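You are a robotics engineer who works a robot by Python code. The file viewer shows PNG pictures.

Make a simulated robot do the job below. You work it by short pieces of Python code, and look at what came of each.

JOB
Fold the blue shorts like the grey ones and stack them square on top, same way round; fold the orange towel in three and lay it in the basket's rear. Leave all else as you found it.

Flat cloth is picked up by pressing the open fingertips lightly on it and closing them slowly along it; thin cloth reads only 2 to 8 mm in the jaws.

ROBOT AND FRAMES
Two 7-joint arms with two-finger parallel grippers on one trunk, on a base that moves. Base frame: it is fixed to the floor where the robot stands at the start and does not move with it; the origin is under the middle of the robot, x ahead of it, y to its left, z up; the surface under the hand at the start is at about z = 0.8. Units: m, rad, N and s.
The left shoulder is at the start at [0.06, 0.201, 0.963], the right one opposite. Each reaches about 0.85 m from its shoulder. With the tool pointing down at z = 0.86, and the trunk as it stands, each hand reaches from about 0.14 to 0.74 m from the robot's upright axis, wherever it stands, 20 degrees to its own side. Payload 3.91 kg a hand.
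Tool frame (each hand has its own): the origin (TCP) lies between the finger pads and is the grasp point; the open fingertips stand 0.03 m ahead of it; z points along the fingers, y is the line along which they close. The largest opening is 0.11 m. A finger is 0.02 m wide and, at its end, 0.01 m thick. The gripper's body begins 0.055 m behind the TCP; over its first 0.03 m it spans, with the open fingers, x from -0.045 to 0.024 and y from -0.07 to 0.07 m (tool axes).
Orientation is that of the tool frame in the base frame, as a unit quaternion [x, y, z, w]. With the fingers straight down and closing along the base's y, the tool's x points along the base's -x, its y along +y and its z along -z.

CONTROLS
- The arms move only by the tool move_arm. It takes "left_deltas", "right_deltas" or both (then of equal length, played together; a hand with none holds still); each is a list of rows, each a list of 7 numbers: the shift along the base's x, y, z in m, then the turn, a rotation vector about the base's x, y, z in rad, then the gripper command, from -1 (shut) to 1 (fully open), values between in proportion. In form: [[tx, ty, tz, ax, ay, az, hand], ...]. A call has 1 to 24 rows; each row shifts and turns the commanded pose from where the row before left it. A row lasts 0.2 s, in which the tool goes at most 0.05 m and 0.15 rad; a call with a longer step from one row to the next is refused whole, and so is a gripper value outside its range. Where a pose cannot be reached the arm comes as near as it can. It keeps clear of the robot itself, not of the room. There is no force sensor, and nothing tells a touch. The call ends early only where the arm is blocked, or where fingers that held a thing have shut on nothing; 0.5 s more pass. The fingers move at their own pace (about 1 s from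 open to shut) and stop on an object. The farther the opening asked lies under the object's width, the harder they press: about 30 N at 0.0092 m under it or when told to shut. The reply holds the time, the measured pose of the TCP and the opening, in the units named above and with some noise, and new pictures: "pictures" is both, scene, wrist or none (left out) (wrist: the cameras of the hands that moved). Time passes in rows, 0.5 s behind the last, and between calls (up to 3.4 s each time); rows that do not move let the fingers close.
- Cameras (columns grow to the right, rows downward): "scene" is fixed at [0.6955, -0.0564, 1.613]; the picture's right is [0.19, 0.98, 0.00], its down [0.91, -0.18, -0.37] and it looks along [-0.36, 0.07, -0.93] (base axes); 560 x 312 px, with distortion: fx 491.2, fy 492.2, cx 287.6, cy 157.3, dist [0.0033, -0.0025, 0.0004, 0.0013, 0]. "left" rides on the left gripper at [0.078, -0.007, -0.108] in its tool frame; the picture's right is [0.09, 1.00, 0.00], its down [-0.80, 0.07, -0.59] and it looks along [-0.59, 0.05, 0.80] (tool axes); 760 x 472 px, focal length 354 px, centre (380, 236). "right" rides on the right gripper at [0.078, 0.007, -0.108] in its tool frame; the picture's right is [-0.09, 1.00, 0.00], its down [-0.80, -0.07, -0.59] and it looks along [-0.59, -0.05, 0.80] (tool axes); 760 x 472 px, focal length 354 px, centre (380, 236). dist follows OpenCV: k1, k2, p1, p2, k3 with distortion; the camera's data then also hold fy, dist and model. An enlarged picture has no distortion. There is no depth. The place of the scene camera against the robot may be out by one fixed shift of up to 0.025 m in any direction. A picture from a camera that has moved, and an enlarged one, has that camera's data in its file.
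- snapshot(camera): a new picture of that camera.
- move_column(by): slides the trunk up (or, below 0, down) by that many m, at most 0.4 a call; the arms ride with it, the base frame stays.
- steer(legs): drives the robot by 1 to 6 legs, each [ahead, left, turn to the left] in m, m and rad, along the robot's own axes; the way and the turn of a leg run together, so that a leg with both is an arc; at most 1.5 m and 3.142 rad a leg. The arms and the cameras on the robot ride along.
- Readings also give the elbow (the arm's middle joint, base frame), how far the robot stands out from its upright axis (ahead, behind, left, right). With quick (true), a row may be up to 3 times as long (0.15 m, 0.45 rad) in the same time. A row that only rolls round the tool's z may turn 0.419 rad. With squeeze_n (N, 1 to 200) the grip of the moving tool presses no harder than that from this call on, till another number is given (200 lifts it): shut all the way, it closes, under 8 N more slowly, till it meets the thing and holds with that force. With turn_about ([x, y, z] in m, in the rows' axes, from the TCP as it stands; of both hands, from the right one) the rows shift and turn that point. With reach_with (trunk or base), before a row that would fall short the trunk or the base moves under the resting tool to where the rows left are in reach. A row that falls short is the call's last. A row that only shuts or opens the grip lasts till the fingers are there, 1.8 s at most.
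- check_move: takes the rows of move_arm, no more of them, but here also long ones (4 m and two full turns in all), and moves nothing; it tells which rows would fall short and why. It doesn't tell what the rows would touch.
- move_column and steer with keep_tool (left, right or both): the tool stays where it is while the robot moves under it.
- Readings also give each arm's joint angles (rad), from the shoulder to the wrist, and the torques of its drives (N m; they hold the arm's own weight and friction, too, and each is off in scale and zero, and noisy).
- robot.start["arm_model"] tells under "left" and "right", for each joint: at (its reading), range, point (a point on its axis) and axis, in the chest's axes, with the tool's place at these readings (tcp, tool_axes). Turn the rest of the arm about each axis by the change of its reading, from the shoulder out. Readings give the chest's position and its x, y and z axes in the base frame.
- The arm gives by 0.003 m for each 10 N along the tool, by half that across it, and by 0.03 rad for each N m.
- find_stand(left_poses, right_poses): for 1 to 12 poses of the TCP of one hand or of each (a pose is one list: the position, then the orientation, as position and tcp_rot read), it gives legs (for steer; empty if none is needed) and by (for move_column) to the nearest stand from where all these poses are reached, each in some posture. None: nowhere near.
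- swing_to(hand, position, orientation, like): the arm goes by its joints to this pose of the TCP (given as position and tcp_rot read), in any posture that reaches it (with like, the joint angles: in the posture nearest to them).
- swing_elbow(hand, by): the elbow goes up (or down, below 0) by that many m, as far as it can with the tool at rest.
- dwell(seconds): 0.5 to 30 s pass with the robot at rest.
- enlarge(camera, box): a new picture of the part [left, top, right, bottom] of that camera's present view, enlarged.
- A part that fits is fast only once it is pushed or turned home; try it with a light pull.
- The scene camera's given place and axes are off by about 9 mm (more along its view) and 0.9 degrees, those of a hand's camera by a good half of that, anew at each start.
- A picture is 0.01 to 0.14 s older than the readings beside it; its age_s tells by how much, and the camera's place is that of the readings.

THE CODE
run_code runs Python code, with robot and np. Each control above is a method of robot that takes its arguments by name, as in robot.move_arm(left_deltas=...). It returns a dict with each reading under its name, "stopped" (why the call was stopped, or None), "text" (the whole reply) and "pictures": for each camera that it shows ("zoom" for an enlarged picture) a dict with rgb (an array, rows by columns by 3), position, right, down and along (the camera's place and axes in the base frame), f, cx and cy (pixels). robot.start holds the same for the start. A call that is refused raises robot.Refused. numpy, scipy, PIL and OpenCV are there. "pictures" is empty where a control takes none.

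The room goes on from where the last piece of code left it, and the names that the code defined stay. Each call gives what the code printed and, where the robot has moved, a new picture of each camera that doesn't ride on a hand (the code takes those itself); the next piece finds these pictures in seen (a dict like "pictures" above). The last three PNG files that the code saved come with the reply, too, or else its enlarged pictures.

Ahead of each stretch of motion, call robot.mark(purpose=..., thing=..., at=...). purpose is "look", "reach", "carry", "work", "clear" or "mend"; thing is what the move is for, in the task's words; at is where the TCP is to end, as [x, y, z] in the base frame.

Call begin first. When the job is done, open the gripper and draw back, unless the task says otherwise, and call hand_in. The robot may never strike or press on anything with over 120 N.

Request:
begin()

```text
The code runs in /workdir/runs/start0.
time_s: 0.0
left_position: [0.4611, 0.2485, 0.9377]
left_tcp_rot: [0.0, 1.0, 0.0, -0.002]
left_gripper_width: 0.11
left_joint angles: [-0.086, 0.354, -0.054, 1.651, -0.36, 1.175, 0.183]
left_joint torques: [-3.59, -10.15, 0.73, -5.19, -0.05, -0.14, 0.01]
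left_elbow: [0.177, 0.301, 1.264]
right_position: [0.3583, -0.1175, 1.0305]
right_tcp_rot: [0.0, 1.0, 0.0, -0.001]
right_gripper_width: 0.11
right_joint angles: [-0.429, 0.148, 0.108, 1.772, -0.319, 1.415, 0.618]
right_joint torques: [-2.23, -5.89, 1.44, -6.31, -0.08, 0.0, 0.0]
right_elbow: [0.106, -0.2959, 1.284]
trunk travel left (down, up): [-0.407, 0.183]
robot x, y, heading: [0.0019, 0.0009, -0.002]
stands out: [0.51, 0.29, 0.36, 0.37]
chest position: [0.0015, 0.0002, 0.963]
chest axes: [[1.0, 0.0, -0.0015], [0.0, 1.0, -0.0002], [0.0015, 0.0002, 1.0]]
at 0 s; pictures: scene
```

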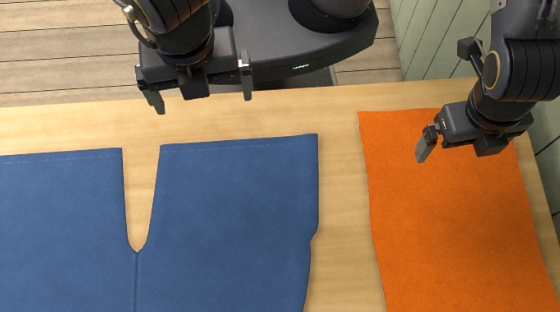

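```python
from PIL import Image
import json
print(robot.start.keys())
for k,v in robot.start.items():
    if k not in('pictures',): print(k, v)
def save(p,name):
    Image.fromarray(p['rgb']).save(name)
P={}
for c in ['scene','left','right']:
    r=robot.snapshot(camera=c)
    p=r['pictures'][c]; P[c]=p
    print(c,{k:v for k,v in p.items() if k!='rgb'})
    save(p,f'{c}0.png')
```

```text
dict_keys(['stopped', 'text', 'time_s', 'left_position', 'left_tcp_rot', 'left_gripper_width', 'left_joint angles', 'left_joint torques', 'left_elbow', 'right_position', 'right_tcp_rot', 'right_gripper_width', 'right_joint angles', 'right_joint torques', 'right_elbow', 'trunk travel left (down, up)', 'robot x, y, heading', 'stands out', 'chest position', 'chest axes', 'pictures', 'arm_model'])
stopped None
text time_s: 0.0
left_position: [0.4611, 0.2485, 0.9377]
left_tcp_rot: [0.0, 1.0, 0.0, -0.002]
left_gripper_width: 0.11
left_joint angles: [-0.086, 0.354, -0.054, 1.651, -0.36, 1.175, 0.183]
left_joint torques: [-3.59, -10.15, 0.73, -5.19, -0.05, -0.14, 0.01]
left_elbow: [0.177, 0.301, 1.264]
right_position: [0.3583, -0.1175, 1.0305]
right_tcp_rot: [0.0, 1.0, 0.0, -0.001]
right_gripper_width: 0.11
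right_joint angles: [-0.429, 0.148, 0.108, 1.772, -0.319, 1.415, 0.618]
right_joint torques: [-2.23, -5.89, 1.44, -6.31, -0.08, 0.0, 0.0]
right_elbow: [0.106, -0.2959, 1.284]
trunk travel left (down, up): [-0.407, 0.183]
robot x, y, heading: [0.0019, 0.0009, -0.002]
stands out: [0.51, 0.29, 0.36, 0.37]
chest position: [0.0015, 0.0002, 0.963]
chest axes: [[1.0, 0.0, -0.0015], [0.0, 1.0, -0.0002], [0.0015, 0.0002, 1.0]]
time_s 0.0
left_position [0.4611, 0.2485, 0.9377]
left_tcp_rot [0.0, 1.0, 0.0, -0.002]
left_gripper_width 0.11
left_joint angles [-0.086, 0.354, -0.054, 1.651, -0.36, 1.175, 0.183]
left_joint torques [-3.59, -10.15, 0.73, -5.19, -0.05, -0.14, 0.01]
left_elbow [0.177, 0.301, 1.264]
right_position [0.3583, -0.1175, 1.0305]
right_tcp_rot [0.0, 1.0, 0.0, -0.001]
right_gripper_width 0.11
right_joint angles [-0.429, 0.148, 0.108, 1.772, -0.319, 1.415, 0.618]
right_joint torques [-2.23, -5.89, 1.44, -6.31, -0.08, 0.0, 0.0]
right_elbow [0.106, -0.2959, 1.284]
trunk travel left (down, up) [-0.407, 0.183]
robot x, y, heading [0.0019, 0.0009, -0.002]
stands out [0.51, 0.29, 0.36, 0.37]
chest position [0.0015, 0.0002, 0.963]
chest axes [[1.0, 0.0, -0.0015], [0.0, 1.0, -0.0002], [0.0015, 0.0002, 1.0]]
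arm_model {'left': {'at': [-0.0857, 0.355, -0.05323, 1.65038, -0.35989, 1.1753, 0.18291], 'range': [[-2.25147, 2.25147], [-1.46608, 2.05949], [-2.56563, 2.56563], [0.03491, 2.6529], [-2.86234, 2.86234], [-2.00713, 2.00713], [-3.00197, 3.00197]], 'point': [[0.0588, 0.1461, -0.1508], [0.0585, 0.2012, 0.0004], [0.0935, 0.231, 0.0908], [0.1752, 0.3004, 0.3017], [0.2658, 0.2837, 0.2632], [0.4583, 0.2482, 0.1815], [0.4583, 0.2482, 0.1115]], 'axis': [[-0.0014, 0.3427, 0.9395], [0.0861, 0.936, -0.3413], [-0.345, -0.2934, -0.8916], [0.0363, 0.945, -0.325], [-0.9075, 0.1673, 0.3853], [0.1813, 0.9834, 0.0], [0.0001, 0.0, 1.0]], 'slides': [False, False, False, False, False, False, False], 'tcp': [0.4583, 0.2482, -0.0235], 'tool_axes': [[-1.0, -0.0006, 0.0001], [-0.0006, 1.0, 0.0], [-0.0001, 0.0, -1.0]]}, 'right': {'at': [-0.42918, 0.1487, 0.10873, 1.77133, -0.31905, 1.41581, 0.61872], 'range': [[-2.25147, 2.25147], [-1.46608, 2.05949], [-2.56563, 2.56563], [0.03491, 2.6529], [-2.86234, 2.86234], [-2.00713, 2.00713], [-3.00197, 3.00197]], 'point': [[0.0588, -0.1464, -0.1509], [0.0585, -0.2016, 0.0003], [0.072, -0.2301, 0.0966], [0.1036, -0.2967, 0.3215], [0.184, -0.2395, 0.3062], [0.3548, -0.118, 0.2738], [0.3549, -0.118, 0.2038]], 'axis': [[0.0014, 0.3431, -0.9393], [-0.4166, 0.8541, 0.3114], [0.1332, -0.2814, 0.9503], [-0.5118, 0.8016, 0.3091], [0.8052, 0.573, -0.1529], [-0.5799, 0.8147, -0.001], [0.0018, 0.0001, -1.0]], 'slides': [False, False, False, False, False, False, False], 'tcp': [0.3551, -0.1179, 0.0688], 'tool_axes': [[-1.0, 0.0, -0.0018], [0.0, 1.0, 0.0001], [0.0018, 0.0001, -1.0]]}}
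scene {'position': array([ 0.6955, -0.0564,  1.613 ]), 'right': array([0.1899, 0.9818, 0.    ]), 'down': array([ 0.9134, -0.1767, -0.3666]), 'along': array([-0.36  ,  0.0696, -0.9304]), 'f': 491.2, 'cx': 287.6, 'cy': 157.3, 'fy': 492.2, 'dist': array([ 0.0033, -0.0025,  0.0004,  0.0013,  0.    ]), 'model': 'radial', 'age_s': 0.046}
left {'position': array([0.3839, 0.2425, 1.0472]), 'right': array([-8.700e-02,  9.962e-01, -7.000e-04]), 'down': array([0.8018, 0.0705, 0.5934]), 'along': array([ 0.5912,  0.0509, -0.8049]), 'f': 354.1, 'cx': 380.0, 'cy': 236.0, 'age_s': 0.02}
right {'position': array([ 0.2807, -0.1112,  1.1386]), 'right': array([ 8.970e-02,  9.959e-01, -6.000e-04]), 'down': array([ 0.8006, -0.0718,  0.5949]), 'along': array([ 0.5925, -0.0539, -0.8038]), 'f': 354.1, 'cx': 380.0, 'cy': 236.0, 'age_s': 0.017}
at 0 s; pictures: scene0.png, left0.png, right0.png
```

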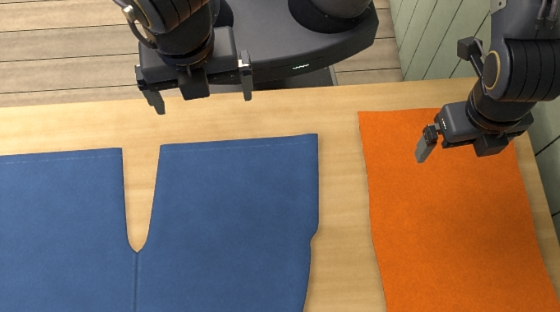

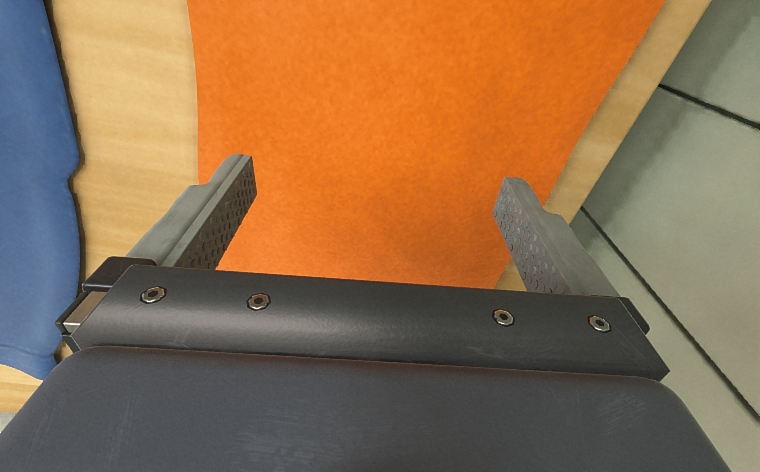

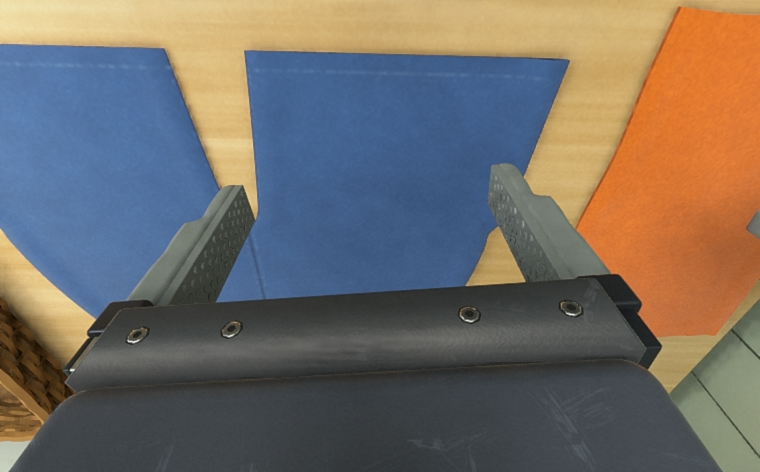

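```python
import cv2
from scipy.spatial.transform import Rotation as Rot
def proj(p,X):
    X=np.asarray(X,float); d=X-p['position']
    z=d@p['along']; x=d@p['right']/z; y=d@p['down']/z
    if 'dist' in p and p['dist'] is not None:
        k1,k2,p1,p2,k3=p['dist']; r2=x*x+y*y
        s=1+k1*r2+k2*r2**2+k3*r2**3
        x,y=x*s+2*p1*x*y+p2*(r2+2*x*x), y*s+p1*(r2+2*y*y)+2*p2*x*y
    return np.stack([p['cx']+p['f']*x,p['cy']+p.get('fy',p['f'])*y],-1),z
def ray(p,u,v):
    x=(u-p['cx'])/p['f']; y=(v-p['cy'])/p.get('fy',p['f'])
    return p['along']+x*p['right']+y*p['down']
def hit(p,u,v,z=0.8):
    d=ray(p,u,v); return p['position']+d*(z-p['position'][2])/d[2]
def ortho(p,z=0.8,xr=(0.1,1.1),yr=(-0.9,0.6),s=600,grid=True):
    # up = +x, left = +y
    W=int((yr[1]-yr[0])*s);H=int((xr[1]-xr[0])*s)
    yy=yr[1]-np.arange(W)/s; xx=xr[1]-np.arange(H)/s
    X,Y=np.meshgrid(xx,yy,indexing='ij')
    uv,d=proj(p,np.stack([X,Y,np.full_like(X,z)],-1))
    uv[d<=0.01]=-100
    im=cv2.remap(p['rgb'],uv[...,0].astype('f4'),uv[...,1].astype('f4'),cv2.INTER_LINEAR)
    if grid: im=addgrid(im,xr,yr,s)
    return im
def addgrid(im,xr,yr,s,step=0.1):
    im=im.copy(); ov=im.copy()
    for x in np.arange(np.ceil(xr[0]/step)*step,xr[1],step):
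        r=int(round((xr[1]-x)*s)); cv2.line(ov,(0,r),(im.shape[1],r),(255,255,255),1); cv2.putText(im,f'{x:.2f}',(2,r-2),0,0.4,(255,255,0),1);cv2.putText(ov,f'{x:.2f}',(2,r-2),0,0.4,(255,255,0),1)
    for y in np.arange(np.ceil(yr[0]/step)*step,yr[1],step):
        c=int(round((yr[1]-y)*s)); cv2.line(ov,(c,0),(c,im.shape[0]),(255,255,255),1); cv2.putText(im,f'{y:.2f}',(c+2,12),0,0.4,(255,255,0),1);cv2.putText(ov,f'{y:.2f}',(c+2,12),0,0.4,(255,255,0),1)
    return cv2.addWeighted(im,0.65,ov,0.35,0)
for c in P: Image.fromarray(ortho(P[c])).save(f'o_{c}.png')
```

```text
at 0 s; pictures: o_scene.png, o_left.png, o_right.png
```

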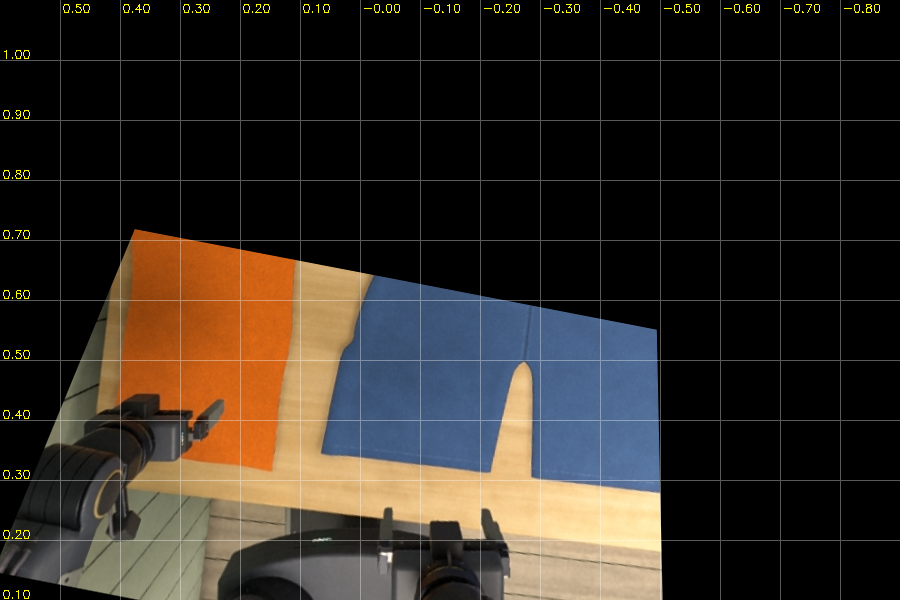

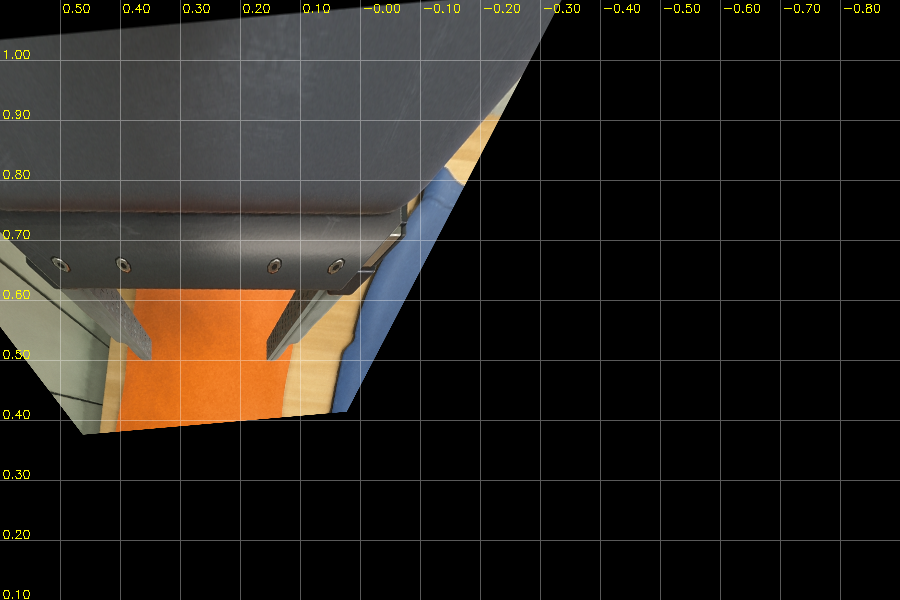

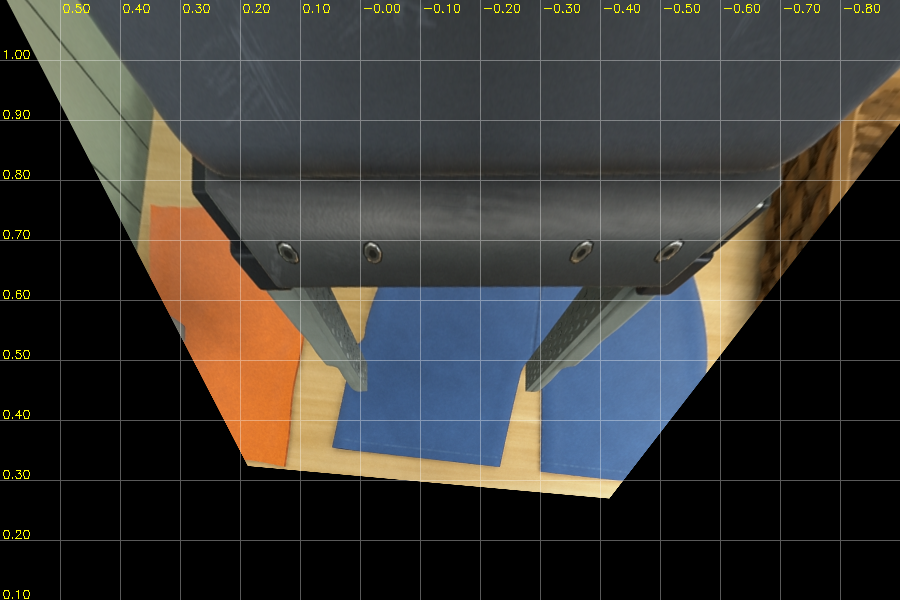

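```python
S={'last':robot.start}
def st(): return S['last']
def pose(h):
    r=st(); return np.array(r[h+'_position'],float),Rot.from_quat(r[h+'_tcp_rot'])
DOWN=Rot.from_quat([0,1,0,0])
def ori(yaw=0,pitch=0,roll=0):
    # yaw about z (deg); pitch>0: fingers point toward the (yawed) +x ; roll>0: fingers point toward (yawed) +y
    return Rot.from_euler('z',yaw,degrees=True)*Rot.from_euler('y',-pitch,degrees=True)*Rot.from_euler('x',roll,degrees=True)*DOWN
G={'left':1.0,'right':1.0}
def gw(w): return float(np.clip(w/0.055-1,-1,1))
def seg(p0,R0,p1,R1,g0,g1,n):
    rows=[];dv=(R1*R0.inv()).as_rotvec()/n;dp=(np.array(p1)-p0)/n
    for i in range(n): rows.append([*dp,*dv,g0+(g1-g0)*(i+1)/n])
    return rows
def nrows(p0,R0,p1,R1,v=0.045,w=0.14):
    return max(1,int(np.ceil(np.linalg.norm(np.array(p1)-p0)/v)),int(np.ceil((R1*R0.inv()).magnitude()/w)))
def brief(r):
    print('t',r.get('time_s'),'stopped',r['stopped'])
    for h in('left','right'):
        print(' ',h,r[h+'_position'],r[h+'_tcp_rot'],'w',r[h+'_gripper_width'],'q',r[h+'_joint angles'])
    print('  base',r['robot x, y, heading'],'chest',r['chest position'])
def tolist(rows): return [[float(x) for x in r] for r in rows]
p0,R0=pose('right')
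p1=np.array([0.33,-0.47,1.30]);R1=ori(-8,0)
rows=seg(p0,R0,p1,R1,1,1,nrows(p0,R0,p1,R1))
print(robot.check_move(right_deltas=tolist(rows))['text'])
```

```text
right hand would fall short: row 8, 9, 10 (row 8: joint 6 at its end (1 is at the shoulder); short by 0.023 m and 0.052 rad; the last pose is in reach with the trunk moved by 0.1 m; with reach_with the robot looks for a place from which the rows are in reach)
at 0 s; pictures: scene
```

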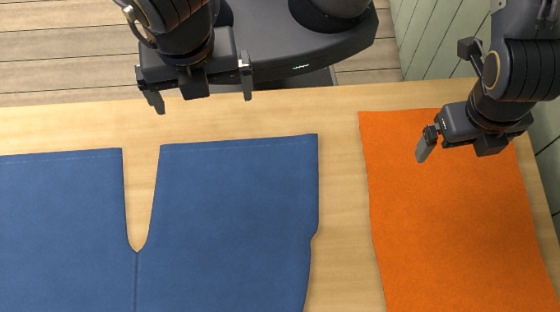

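```python
for p1,R1 in [([0.33,-0.47,1.27],ori(-15,10)),([0.33,-0.45,1.30],ori(-15,12)),([0.36,-0.45,1.30],ori(-20,15))]:
    rows=seg(p0,R0,p1,R1,1,1,nrows(p0,R0,p1,R1))
    print(p1,robot.check_move(right_deltas=tolist(rows))['text'])
```

```text
[0.33, -0.47, 1.27] right hand would fall short: row 10 (row 10: joint 6 at its end (1 is at the shoulder); short by 0.026 m and 0.017 rad; the last pose is in reach with the trunk moved by 0.05 m; with reach_with the robot looks for a place from which the rows are in reach)
[0.33, -0.45, 1.3] right hand would fall short: row 10 (row 10: joint 6 at its end (1 is at the shoulder); short by 0.032 m and 0.035 rad; the last pose is in reach with the trunk moved by 0.05 m; with reach_with the robot looks for a place from which the rows are in reach)
[0.36, -0.45, 1.3] right hand would fall short: row 10 (row 10: joint 6 at its end (1 is at the shoulder); short by 0.012 m and 0.017 rad; the last pose is in reach with the trunk moved by 0.05 m; with reach_with the robot looks for a place from which the rows are in reach)
at 0 s; pictures: scene
```

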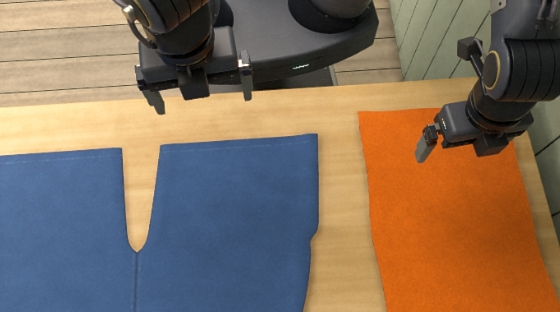

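```python
p1,R1=np.array([0.36,-0.45,1.27]),ori(-15,15)
rows=seg(p0,R0,p1,R1,1,1,nrows(p0,R0,p1,R1))
t=robot.check_move(right_deltas=tolist(rows))['text'];print(t)
if 'short' not in t:
    robot.mark(purpose='look',thing='grey shorts and basket',at=p1.tolist())
    r=robot.move_arm(right_deltas=tolist(rows));S['last']=r;brief(r)
    A=robot.snapshot(camera='right')['pictures']['right'];save(A,'a.png')
    Image.fromarray(ortho(A,xr=(0.0,1.2),yr=(-1.4,0.5),s=550)).save('oa.png')
```

```text
every row is in reach
t 2.9 stopped None
  left [0.461, 0.2484, 0.9382] [0.0, 1.0, 0.0, -0.002] w 0.11 q [-0.086, 0.354, -0.054, 1.649, -0.36, 1.178, 0.182]
  right [0.3601, -0.45, 1.2706] [0.127, 0.983, -0.015, 0.131] w 0.11 q [-0.031, 0.087, -0.274, 0.707, -0.328, 1.965, -0.213]
  base [0.0019, 0.0009, -0.002] chest [0.0014, -0.0003, 0.963]
at 3 s; pictures: scene, a.png, oa.png
```

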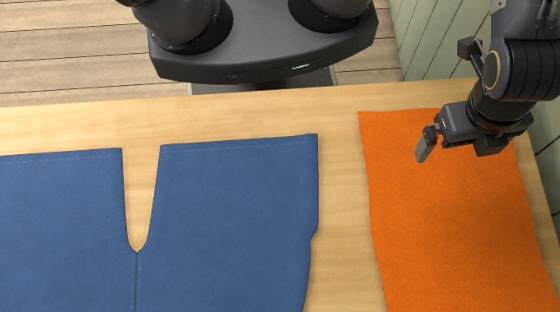

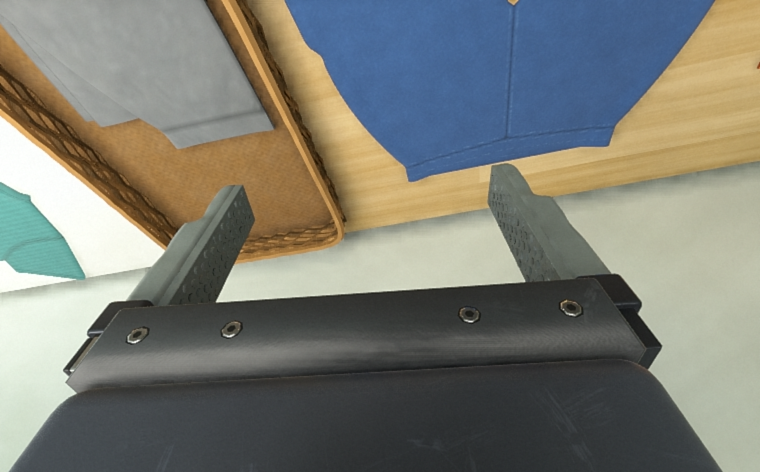

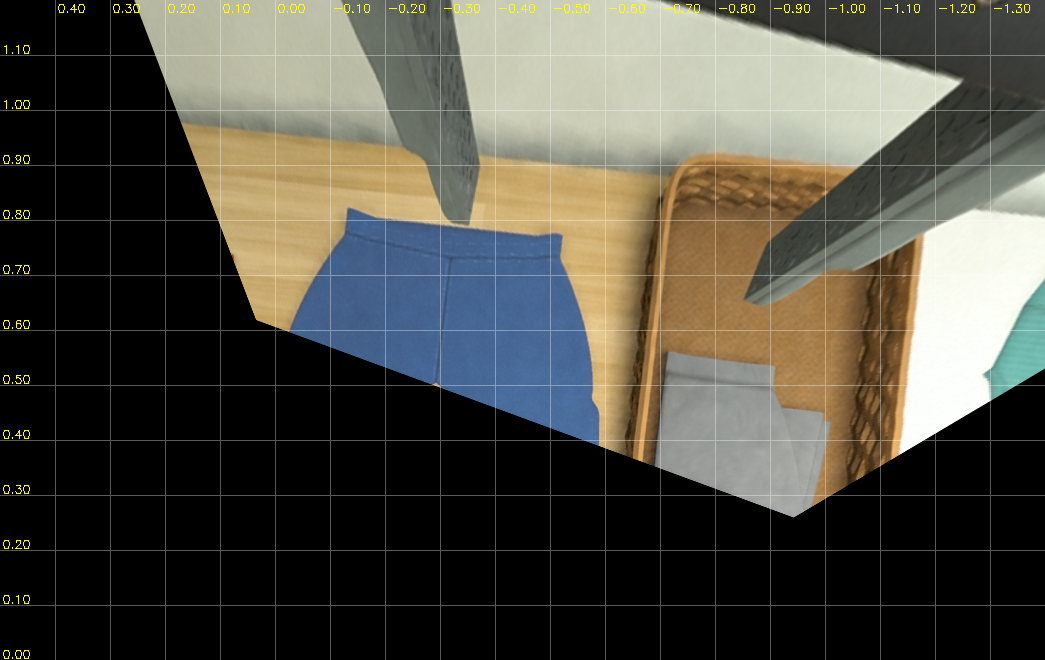

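```python
z=robot.enlarge(camera='right',box=[0,0,300,186])['pictures']['zoom'];save(z,'z1.png');Z1=z
print({k:v for k,v in z.items() if k!='rgb'},z['rgb'].shape)
z=robot.enlarge(camera='right',box=[270,0,730,220])['pictures']['zoom'];save(z,'z2.png');Z2=z
z=robot.enlarge(camera='right',box=[60,70,210,163])['pictures']['zoom'];save(z,'z3.png');Z3=z
```

```text
{'position': array([ 0.2619, -0.418 ,  1.3545]), 'right': array([0.337 , 0.9411, 0.026 ]), 'down': array([ 0.5776, -0.2284,  0.7838]), 'along': array([ 0.7436, -0.249 , -0.6206]), 'f': 896.9, 'cx': 962.7, 'cy': 597.9, 'age_s': 0.037} (472, 760, 3)
at 3 s; pictures: z1.png, z2.png, z3.png
```

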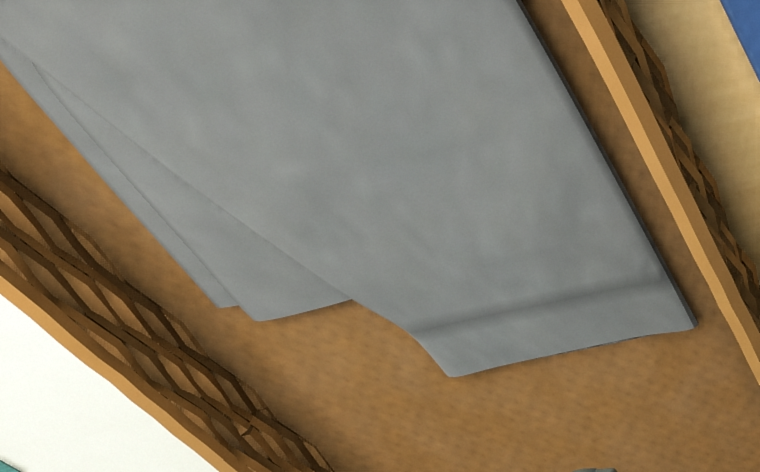

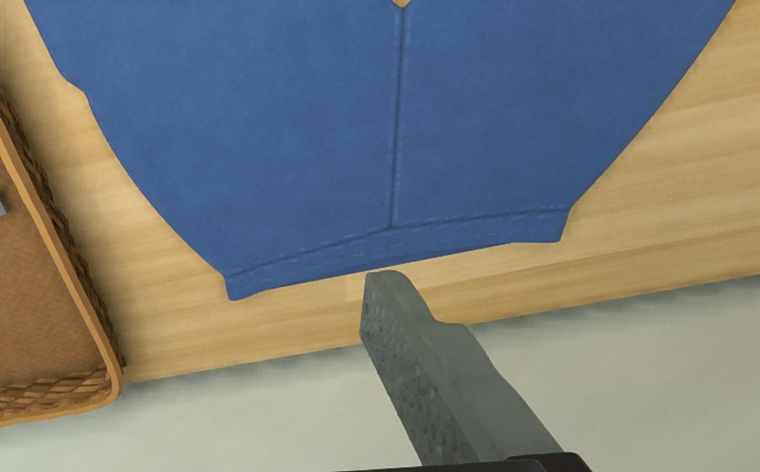

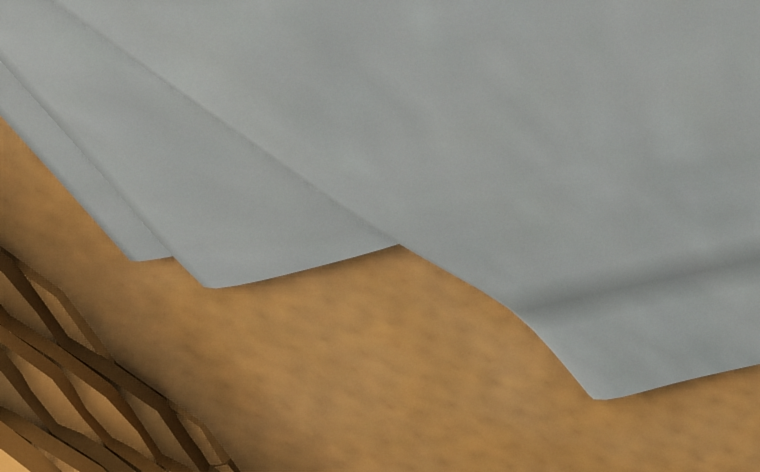

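```python
p0,R0=pose('right')
for p1,R1 in [([0.22,-0.68,1.17],ori(-8,0,-10)),([0.22,-0.65,1.15],ori(-8,-3,-15)),([0.2,-0.62,1.2],ori(-8,0,-20)),([0.25,-0.62,1.2],ori(-8,-8,-20))]:
    rows=seg(p0,R0,p1,R1,1,1,nrows(p0,R0,p1,R1))
    print(p1,robot.check_move(right_deltas=tolist(rows))['text'])
```

```text
[0.22, -0.68, 1.17] every row is in reach
[0.22, -0.65, 1.15] every row is in reach
[0.2, -0.62, 1.2] every row is in reach
[0.25, -0.62, 1.2] every row is in reach
at 3 s; pictures: scene
```

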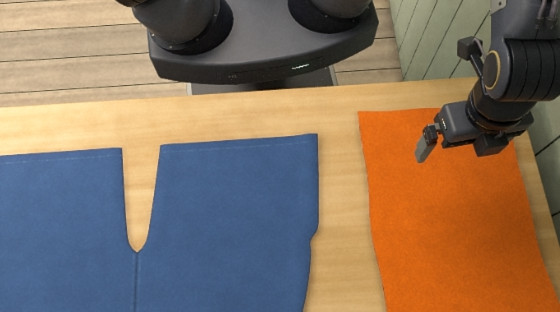

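```python
p1,R1=np.array([0.22,-0.70,1.18]),ori(-8,-4,-12)
rows=seg(p0,R0,p1,R1,1,1,nrows(p0,R0,p1,R1))
t=robot.check_move(right_deltas=tolist(rows))['text'];print(t)
if 'short' not in t:
    robot.mark(purpose='look',thing='grey shorts in the basket',at=p1.tolist())
    r=robot.move_arm(right_deltas=tolist(rows));S['last']=r;brief(r)
    B=robot.snapshot(camera='right')['pictures']['right'];save(B,'b.png')
    Image.fromarray(ortho(B,xr=(0.0,1.0),yr=(-1.3,-0.1),s=750)).save('ob.png')
```

```text
every row is in reach
t 4.8 stopped None
  left [0.4612, 0.248, 0.9379] [-0.001, 1.0, 0.0, -0.002] w 0.11 q [-0.086, 0.356, -0.054, 1.649, -0.36, 1.176, 0.182]
  right [0.2186, -0.6996, 1.1804] [0.068, 0.992, -0.104, -0.04] w 0.11 q [0.885, 0.426, -0.527, 0.284, -0.016, 1.965, -1.173]
  base [0.0019, 0.0009, -0.002] chest [0.0014, -0.0007, 0.963]
at 5 s; pictures: scene, b.png, ob.png
```

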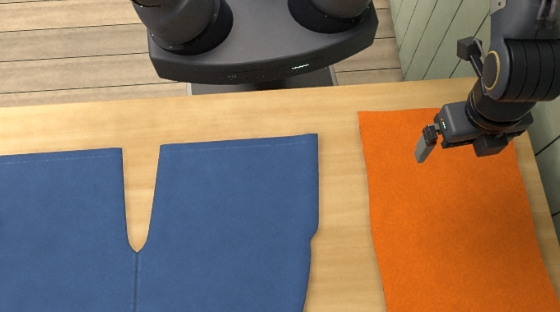

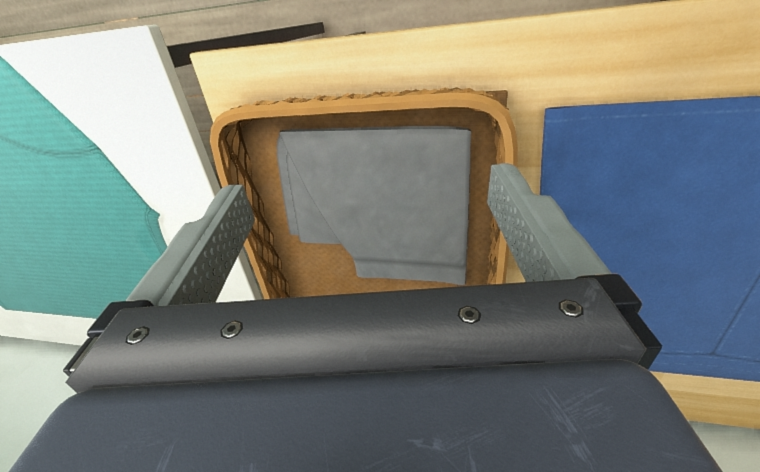

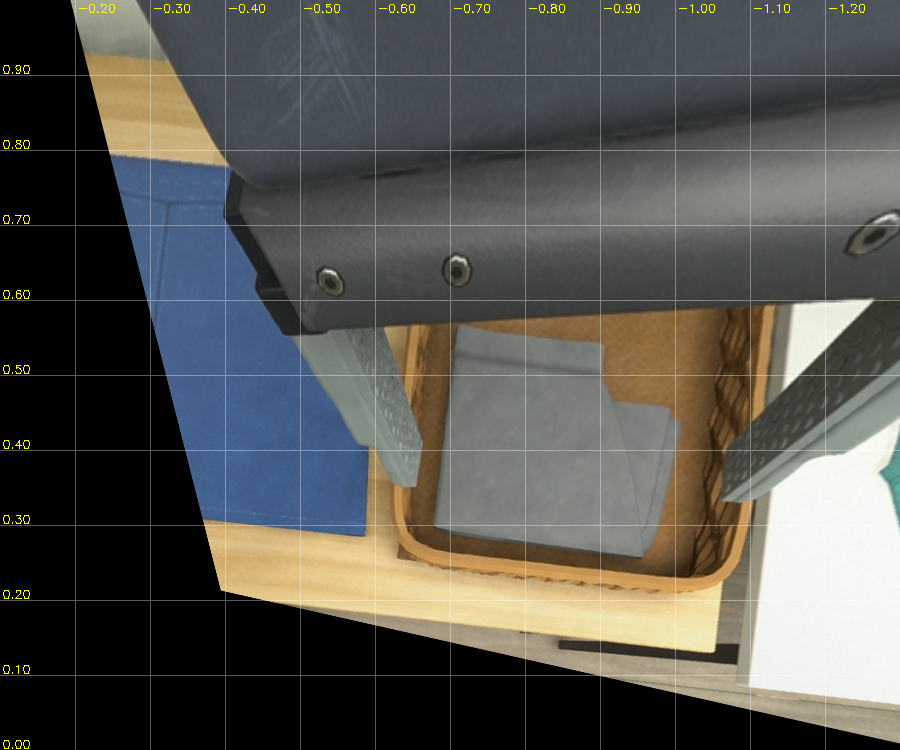

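```python
z=robot.enlarge(camera='right',box=[220,95,540,295])['pictures']['zoom'];save(z,'z1.png');Z4=z
z=robot.enlarge(camera='right',box=[255,115,385,255])['pictures']['zoom'];save(z,'z2.png');Z5=z
z=robot.enlarge(camera='right',box=[420,80,600,192])['pictures']['zoom'];save(z,'z3.png');Z6=z
print(Z5['rgb'].shape)
```

```text
(472, 760, 3)
at 5 s; pictures: z1.png, z2.png, z3.png
```

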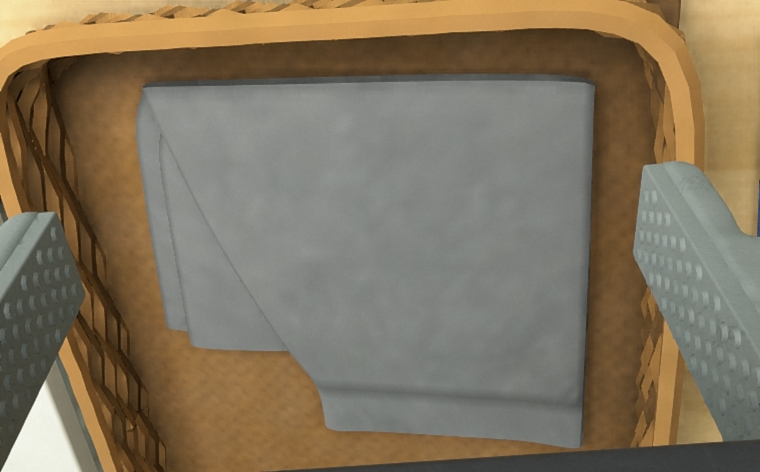

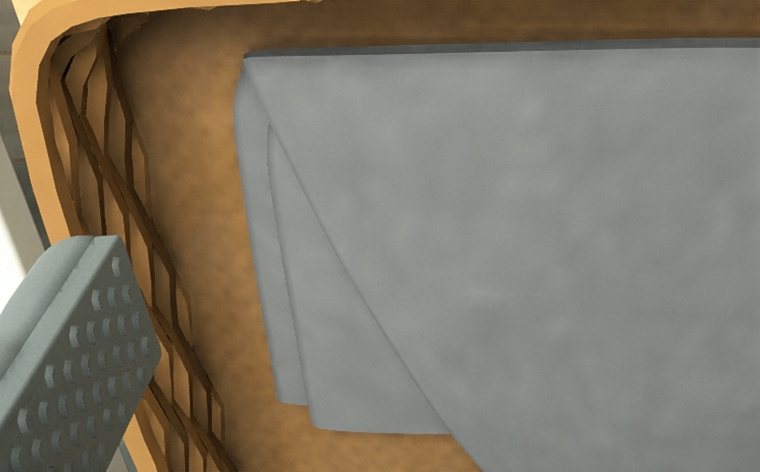

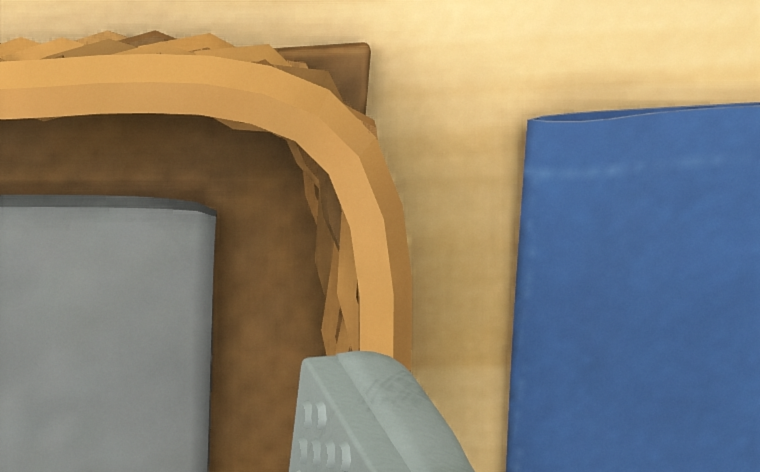

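```python
def tri(obs):
    M=np.zeros((3,3));b=np.zeros(3)
    for p,u,v in obs:
        d=ray(p,u,v);d/=np.linalg.norm(d);Q=np.eye(3)-np.outer(d,d);M+=Q;b+=Q@p['position']
    X=np.linalg.solve(M,b)
    return X.round(4),[np.round(proj(p,X)[0]-[u,v],1).tolist() for p,u,v in obs]
print('grey waist L',tri([(Z1,696,326),(Z4,581,447)]))
print('grey waist R',tri([(Z1,452,377),(Z4,327,429)]))
print('grey hem up',tri([(Z1,258,321),(Z4,192,347)]))
print('grey hem low',tri([(Z1,219,308),(Z4,168,329)]))
print('grey cross',tri([(Z1,354,300),(Z4,289,351)]))
print('blue seam top',tri([(Z2,392,227),(B,714,353)]))
print('crotch',tri([(Z2,402,8),(P['scene'],137,252)]))
print('hem L out',tri([(P['right'],570,60),(P['scene'],318,134)]))
print('hem L in',tri([(P['right'],244,50),(P['scene'],160,145)]))
print('hem R in',tri([(P['right'],164,48),(P['scene'],122,148)]))
print('towel c',tri([(P['right'],680,7),(P['scene'],358,112)]))
print('notch L',tri([(P['right'],487,236),(P['scene'],312,238),(P['left'],72,178)]))
print('waist L',tri([(Z2,560,242),(P['left'],45,380)]))
print('wall/floor',hit(P['scene'],403,80,0),hit(P['scene'],390,0,0))
z=robot.enlarge(camera='scene',box=[120,0,440,130])['pictures']['zoom'];save(z,'z1.png');ZS1=z
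z=robot.enlarge(camera='scene',box=[340,0,560,312])['pictures']['zoom'];save(z,'z2.png');ZS2=z
z=robot.enlarge(camera='right',box=[100,0,420,130])['pictures']['zoom'];save(z,'z3.png');Z7=z
```

```text
grey waist L (array([ 0.5567, -0.7072,  0.8111]), [[-0.1, 1.4], [0.6, -1.3]])
grey waist R (array([ 0.5316, -0.8971,  0.8115]), [[-0.1, 1.9], [0.9, -1.8]])
grey hem up (array([ 0.448 , -0.9842,  0.8118]), [[-0.1, 2.4], [1.2, -2.1]])
grey hem low (array([ 0.4311, -0.9985,  0.8119]), [[-0.0, 1.8], [0.9, -1.6]])
grey cross (array([ 0.4567, -0.9067,  0.8143]), [[0.1, 0.9], [0.5, -0.9]])
blue seam top (array([ 0.7428, -0.3133,  0.7872]), [[0.1, -0.4], [-0.2, 0.2]])
crotch (array([ 0.5026, -0.2825,  0.7926]), [[9.5, -11.7], [-4.7, 4.4]])
hem L out (array([0.3521, 0.0582, 0.7992]), [[12.8, -5.6], [-4.3, 3.6]])
hem L in (array([ 0.3212, -0.2183,  0.8205]), [[8.4, 1.1], [-3.6, -0.6]])
hem R in (array([ 0.3144, -0.2823,  0.8218]), [[7.5, 1.8], [-2.7, -1.1]])
towel c (array([0.3202, 0.1436, 0.7902]), [[14.8, -8.1], [-3.2, 4.1]])
notch L (array([0.5361, 0.0067, 0.7967]), [[11.5, -6.2], [-5.4, 4.7], [-6.1, 3.3]])
waist L (array([ 0.8197, -0.1324,  0.8037]), [[-0.7, -1.3], [-0.1, 1.4]])
wall/floor [-0.15243741  0.54976901  0.        ] [-5.18992757e-01  5.99609079e-01 -2.22044605e-16]
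at 5 s; pictures: z1.png, z2.png, z3.png
```

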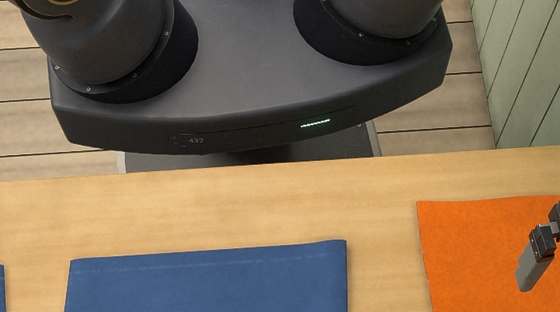

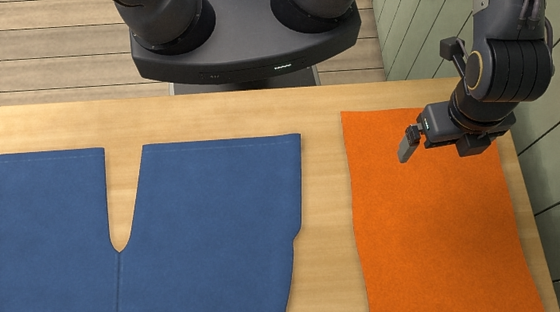

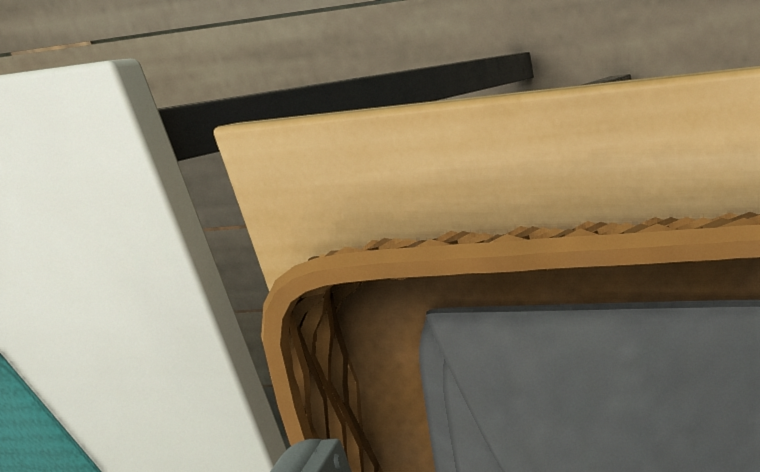

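```python
print('white leg foot',hit(Z7,530,55,0),hit(Z7,533,79,0),'wood leg foot',hit(Z7,630,76,0))
print('table corner',hit(Z7,215,128,0.8),hit(Z7,758,67,0.8),hit(B,700,0,0.8))
print('table front scene',hit(P['scene'],0,107),hit(P['scene'],478,77), 'left edge',hit(P['scene'],559,295))
print('table back',hit(A,350,231),hit(A,758,161))
ims=[]
for z in (0.86,0.88,0.90):
    a=ortho(A,z,(0.15,0.9),(-1.2,-0.55),520,False);b=ortho(B,z,(0.15,0.9),(-1.2,-0.55),520,False)
    ims.append(addgrid(cv2.addWeighted(a,.5,b,.5,0),(0.15,0.9),(-1.2,-0.55),520))
Image.fromarray(np.hstack(ims)).resize((1520,585)).save('rim.png')
# chest front in the scene picture
for z in (0.74,0.78,0.82): print(z,[hit(ZS1,u,v,z).round(3).tolist() for u,v in [(47,62),(52,105),(70,142),(260,147),(440,90),(452,45)]])
print('base',[hit(ZS1,u,v,0.28).round(3).tolist() for u,v in [(118,160),(378,150)]])
```

```text
white leg foot [ 0.11161438 -1.14132578  0.        ] [ 0.14027746 -1.14600991  0.        ] wood leg foot [ 0.16574745 -1.00703454  0.        ]
table corner [ 0.1313702  -1.04908954  0.8       ] [ 0.16772691 -0.7260309   0.8       ] [ 0.20242826 -0.44388714  0.8       ]
table front scene [ 0.18150528 -0.49997764  0.8       ] [0.28889565 0.39090885 0.8       ] left edge [0.69586293 0.38642532 0.8       ]
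table back [ 0.88027905 -0.70274822  0.8       ] [0.97872579 0.16948266 0.8       ]
0.74 [[0.02, -0.231, 0.74], [0.082, -0.23, 0.74], [0.137, -0.214, 0.74], [0.185, 0.002, 0.74], [0.149, 0.228, 0.74], [0.089, 0.258, 0.74]]
0.78 [[0.051, -0.223, 0.78], [0.11, -0.222, 0.78], [0.162, -0.207, 0.78], [0.209, -0.0, 0.78], [0.174, 0.215, 0.78], [0.117, 0.244, 0.78]]
0.82 [[0.082, -0.215, 0.82], [0.138, -0.214, 0.82], [0.188, -0.2, 0.82], [0.232, -0.003, 0.82], [0.199, 0.202, 0.82], [0.145, 0.23, 0.82]]
base [[-0.105, -0.217, 0.28], [-0.038, 0.238, 0.28]]
at 5 s; pictures: rim.png
```

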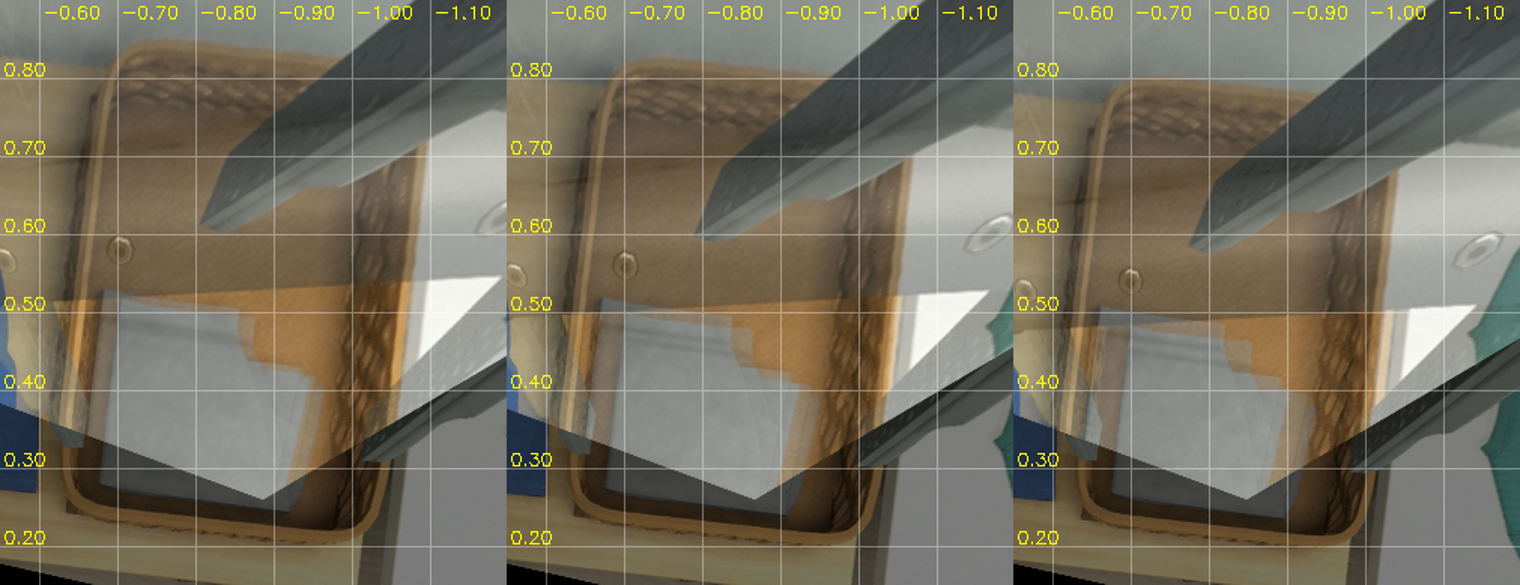

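```python
def enh(p,lo=2,hi=98):
    g=p['rgb'].astype('f4');m=(np.abs(g[...,0]-g[...,2])<18)&(g.mean(-1)>80)
    y=g.mean(-1);a,b=np.percentile(y[m],[0.5,99.5]);return (np.clip((y-a)/(b-a),0,1)*255).astype('u1')
Image.fromarray(enh(Z4)).save('e1.png');Image.fromarray(enh(Z1)).save('e2.png')
z=robot.enlarge(camera='right',box=[268,120,395,199])['pictures']['zoom'];Image.fromarray(enh(z)).save('e3.png')
```

```text
at 5 s; pictures: e1.png, e2.png, e3.png
```

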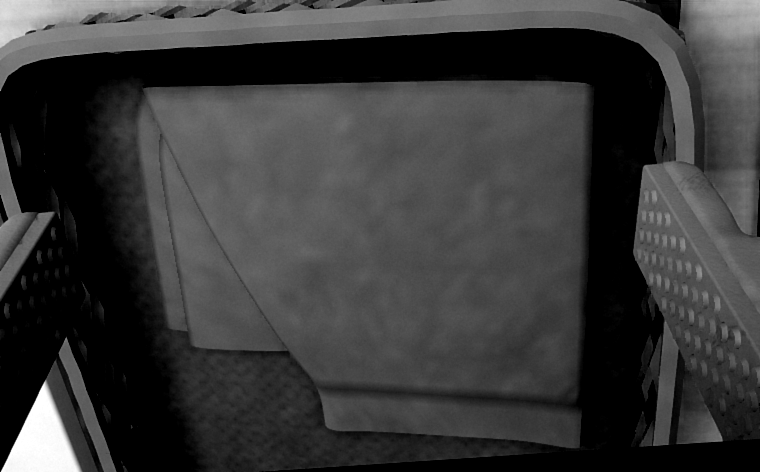

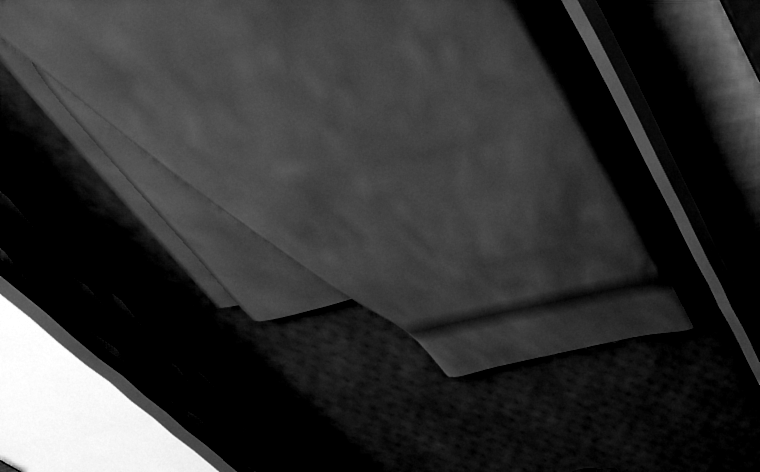

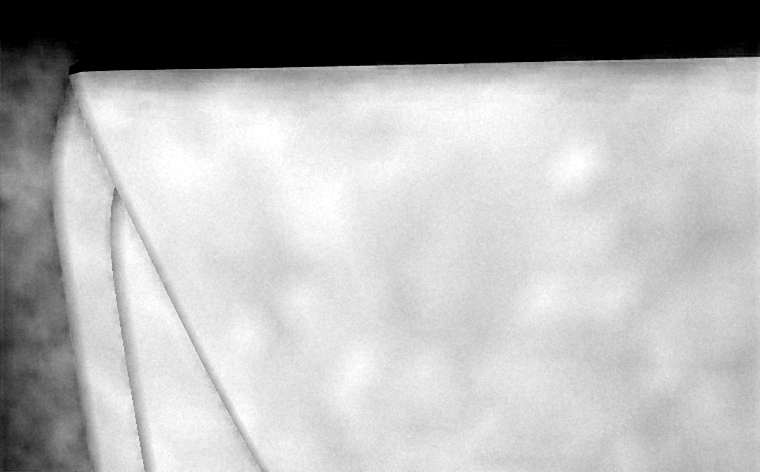

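```python
TH=np.radians(-6.4); RT=Rot.from_euler('z',TH)
def W(u,v,z): return RT.apply([u,v,z])       # table frame -> base frame
def T(p): return RT.inv().apply(p)
def oriT(yaw=0,pitch=0,roll=0): return RT*ori(yaw,pitch,roll)
def hitT(p,u,v,z=0.803): return T(hit(p,u,v,z)).round(4)
def orthoT(p,z=0.803,ur=(0.2,1.0),vr=(-0.7,0.5),s=800,grid=True,step=0.1):
    q=dict(p)
    for k in('position','right','down','along'): q[k]=T(p[k])
    im=ortho(q,z,ur,vr,s,False)
    return addgrid(im,ur,vr,s,step) if grid else im
def snap(c): return robot.snapshot(camera=c)['pictures'][c]
def zoom(c,box): return robot.enlarge(camera=c,box=box)['pictures']['zoom']
for n,a in dict(hemLo=(P['right'],570,60),hemLi=(P['right'],244,50),hemRi=(P['right'],164,48),hemRo=(Z6,528,121),crotch=(Z2,402,8),seamtop=(Z2,392,227),waistL=(Z2,560,242),waistL2=(Z2,570,209),waistR=(Z2,230,301),waistR2=(Z2,224,277),waistC=(Z2,390,267)).items(): print(n,hitT(*a))
for n,a in dict(gNL=(Z4,594,85),gNR=(Z4,146,88),gWL=(Z4,581,447),gWR=(Z4,327,429),gH=(Z4,192,347),gH2=(Z4,168,329)).items(): print(n,hitT(*a,z=0.815))
robot.mark(purpose='reach',thing='blue shorts',at=W(0.80,-0.065,0.83).tolist())
r=robot.move_column(by=0.14);S['last']=r;brief(r)
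ZS3=zoom('scene',[120,0,440,130]);save(ZS3,'z1.png')
L1=snap('left');save(L1,'l1.png');B2=snap('right');save(B2,'b2.png')
```

```text
hemLo [0.3474 0.0856 0.803 ]
hemLi [ 0.3458 -0.1937  0.803 ]
hemRi [ 0.3458 -0.2612  0.803 ]
hemRo [ 0.3489 -0.5506  0.803 ]
crotch [ 0.5338 -0.2349  0.803 ]
seamtop [ 0.7606 -0.233   0.803 ]
waistL [ 0.8322 -0.0385  0.803 ]
waistL2 [ 0.7855 -0.0397  0.803 ]
waistR [ 0.8262 -0.4307  0.803 ]
waistR2 [ 0.7851 -0.4312  0.803 ]
waistC [ 0.8205 -0.2327  0.803 ]
gNL [ 0.3692 -0.6394  0.815 ]
gNR [ 0.3594 -0.9105  0.815 ]
gWL [ 0.63   -0.6411  0.815 ]
gWR [ 0.6271 -0.8318  0.815 ]
gH [ 0.5546 -0.9276  0.815 ]
gH2 [ 0.539  -0.9433  0.815 ]
t 7.1 stopped None
  left [0.4616, 0.2474, 1.0777] [-0.001, 1.0, 0.0, -0.003] w 0.11 q [-0.087, 0.356, -0.054, 1.648, -0.358, 1.178, 0.182]
  right [0.2198, -0.6999, 1.3196] [0.068, 0.991, -0.104, -0.041] w 0.11 q [0.876, 0.428, -0.56, 0.284, 0.007, 1.965, -1.175]
  base [0.0019, 0.0009, -0.002] chest [0.0016, -0.001, 1.1024]
at 7 s; pictures: scene, z1.png, l1.png, b2.png
```

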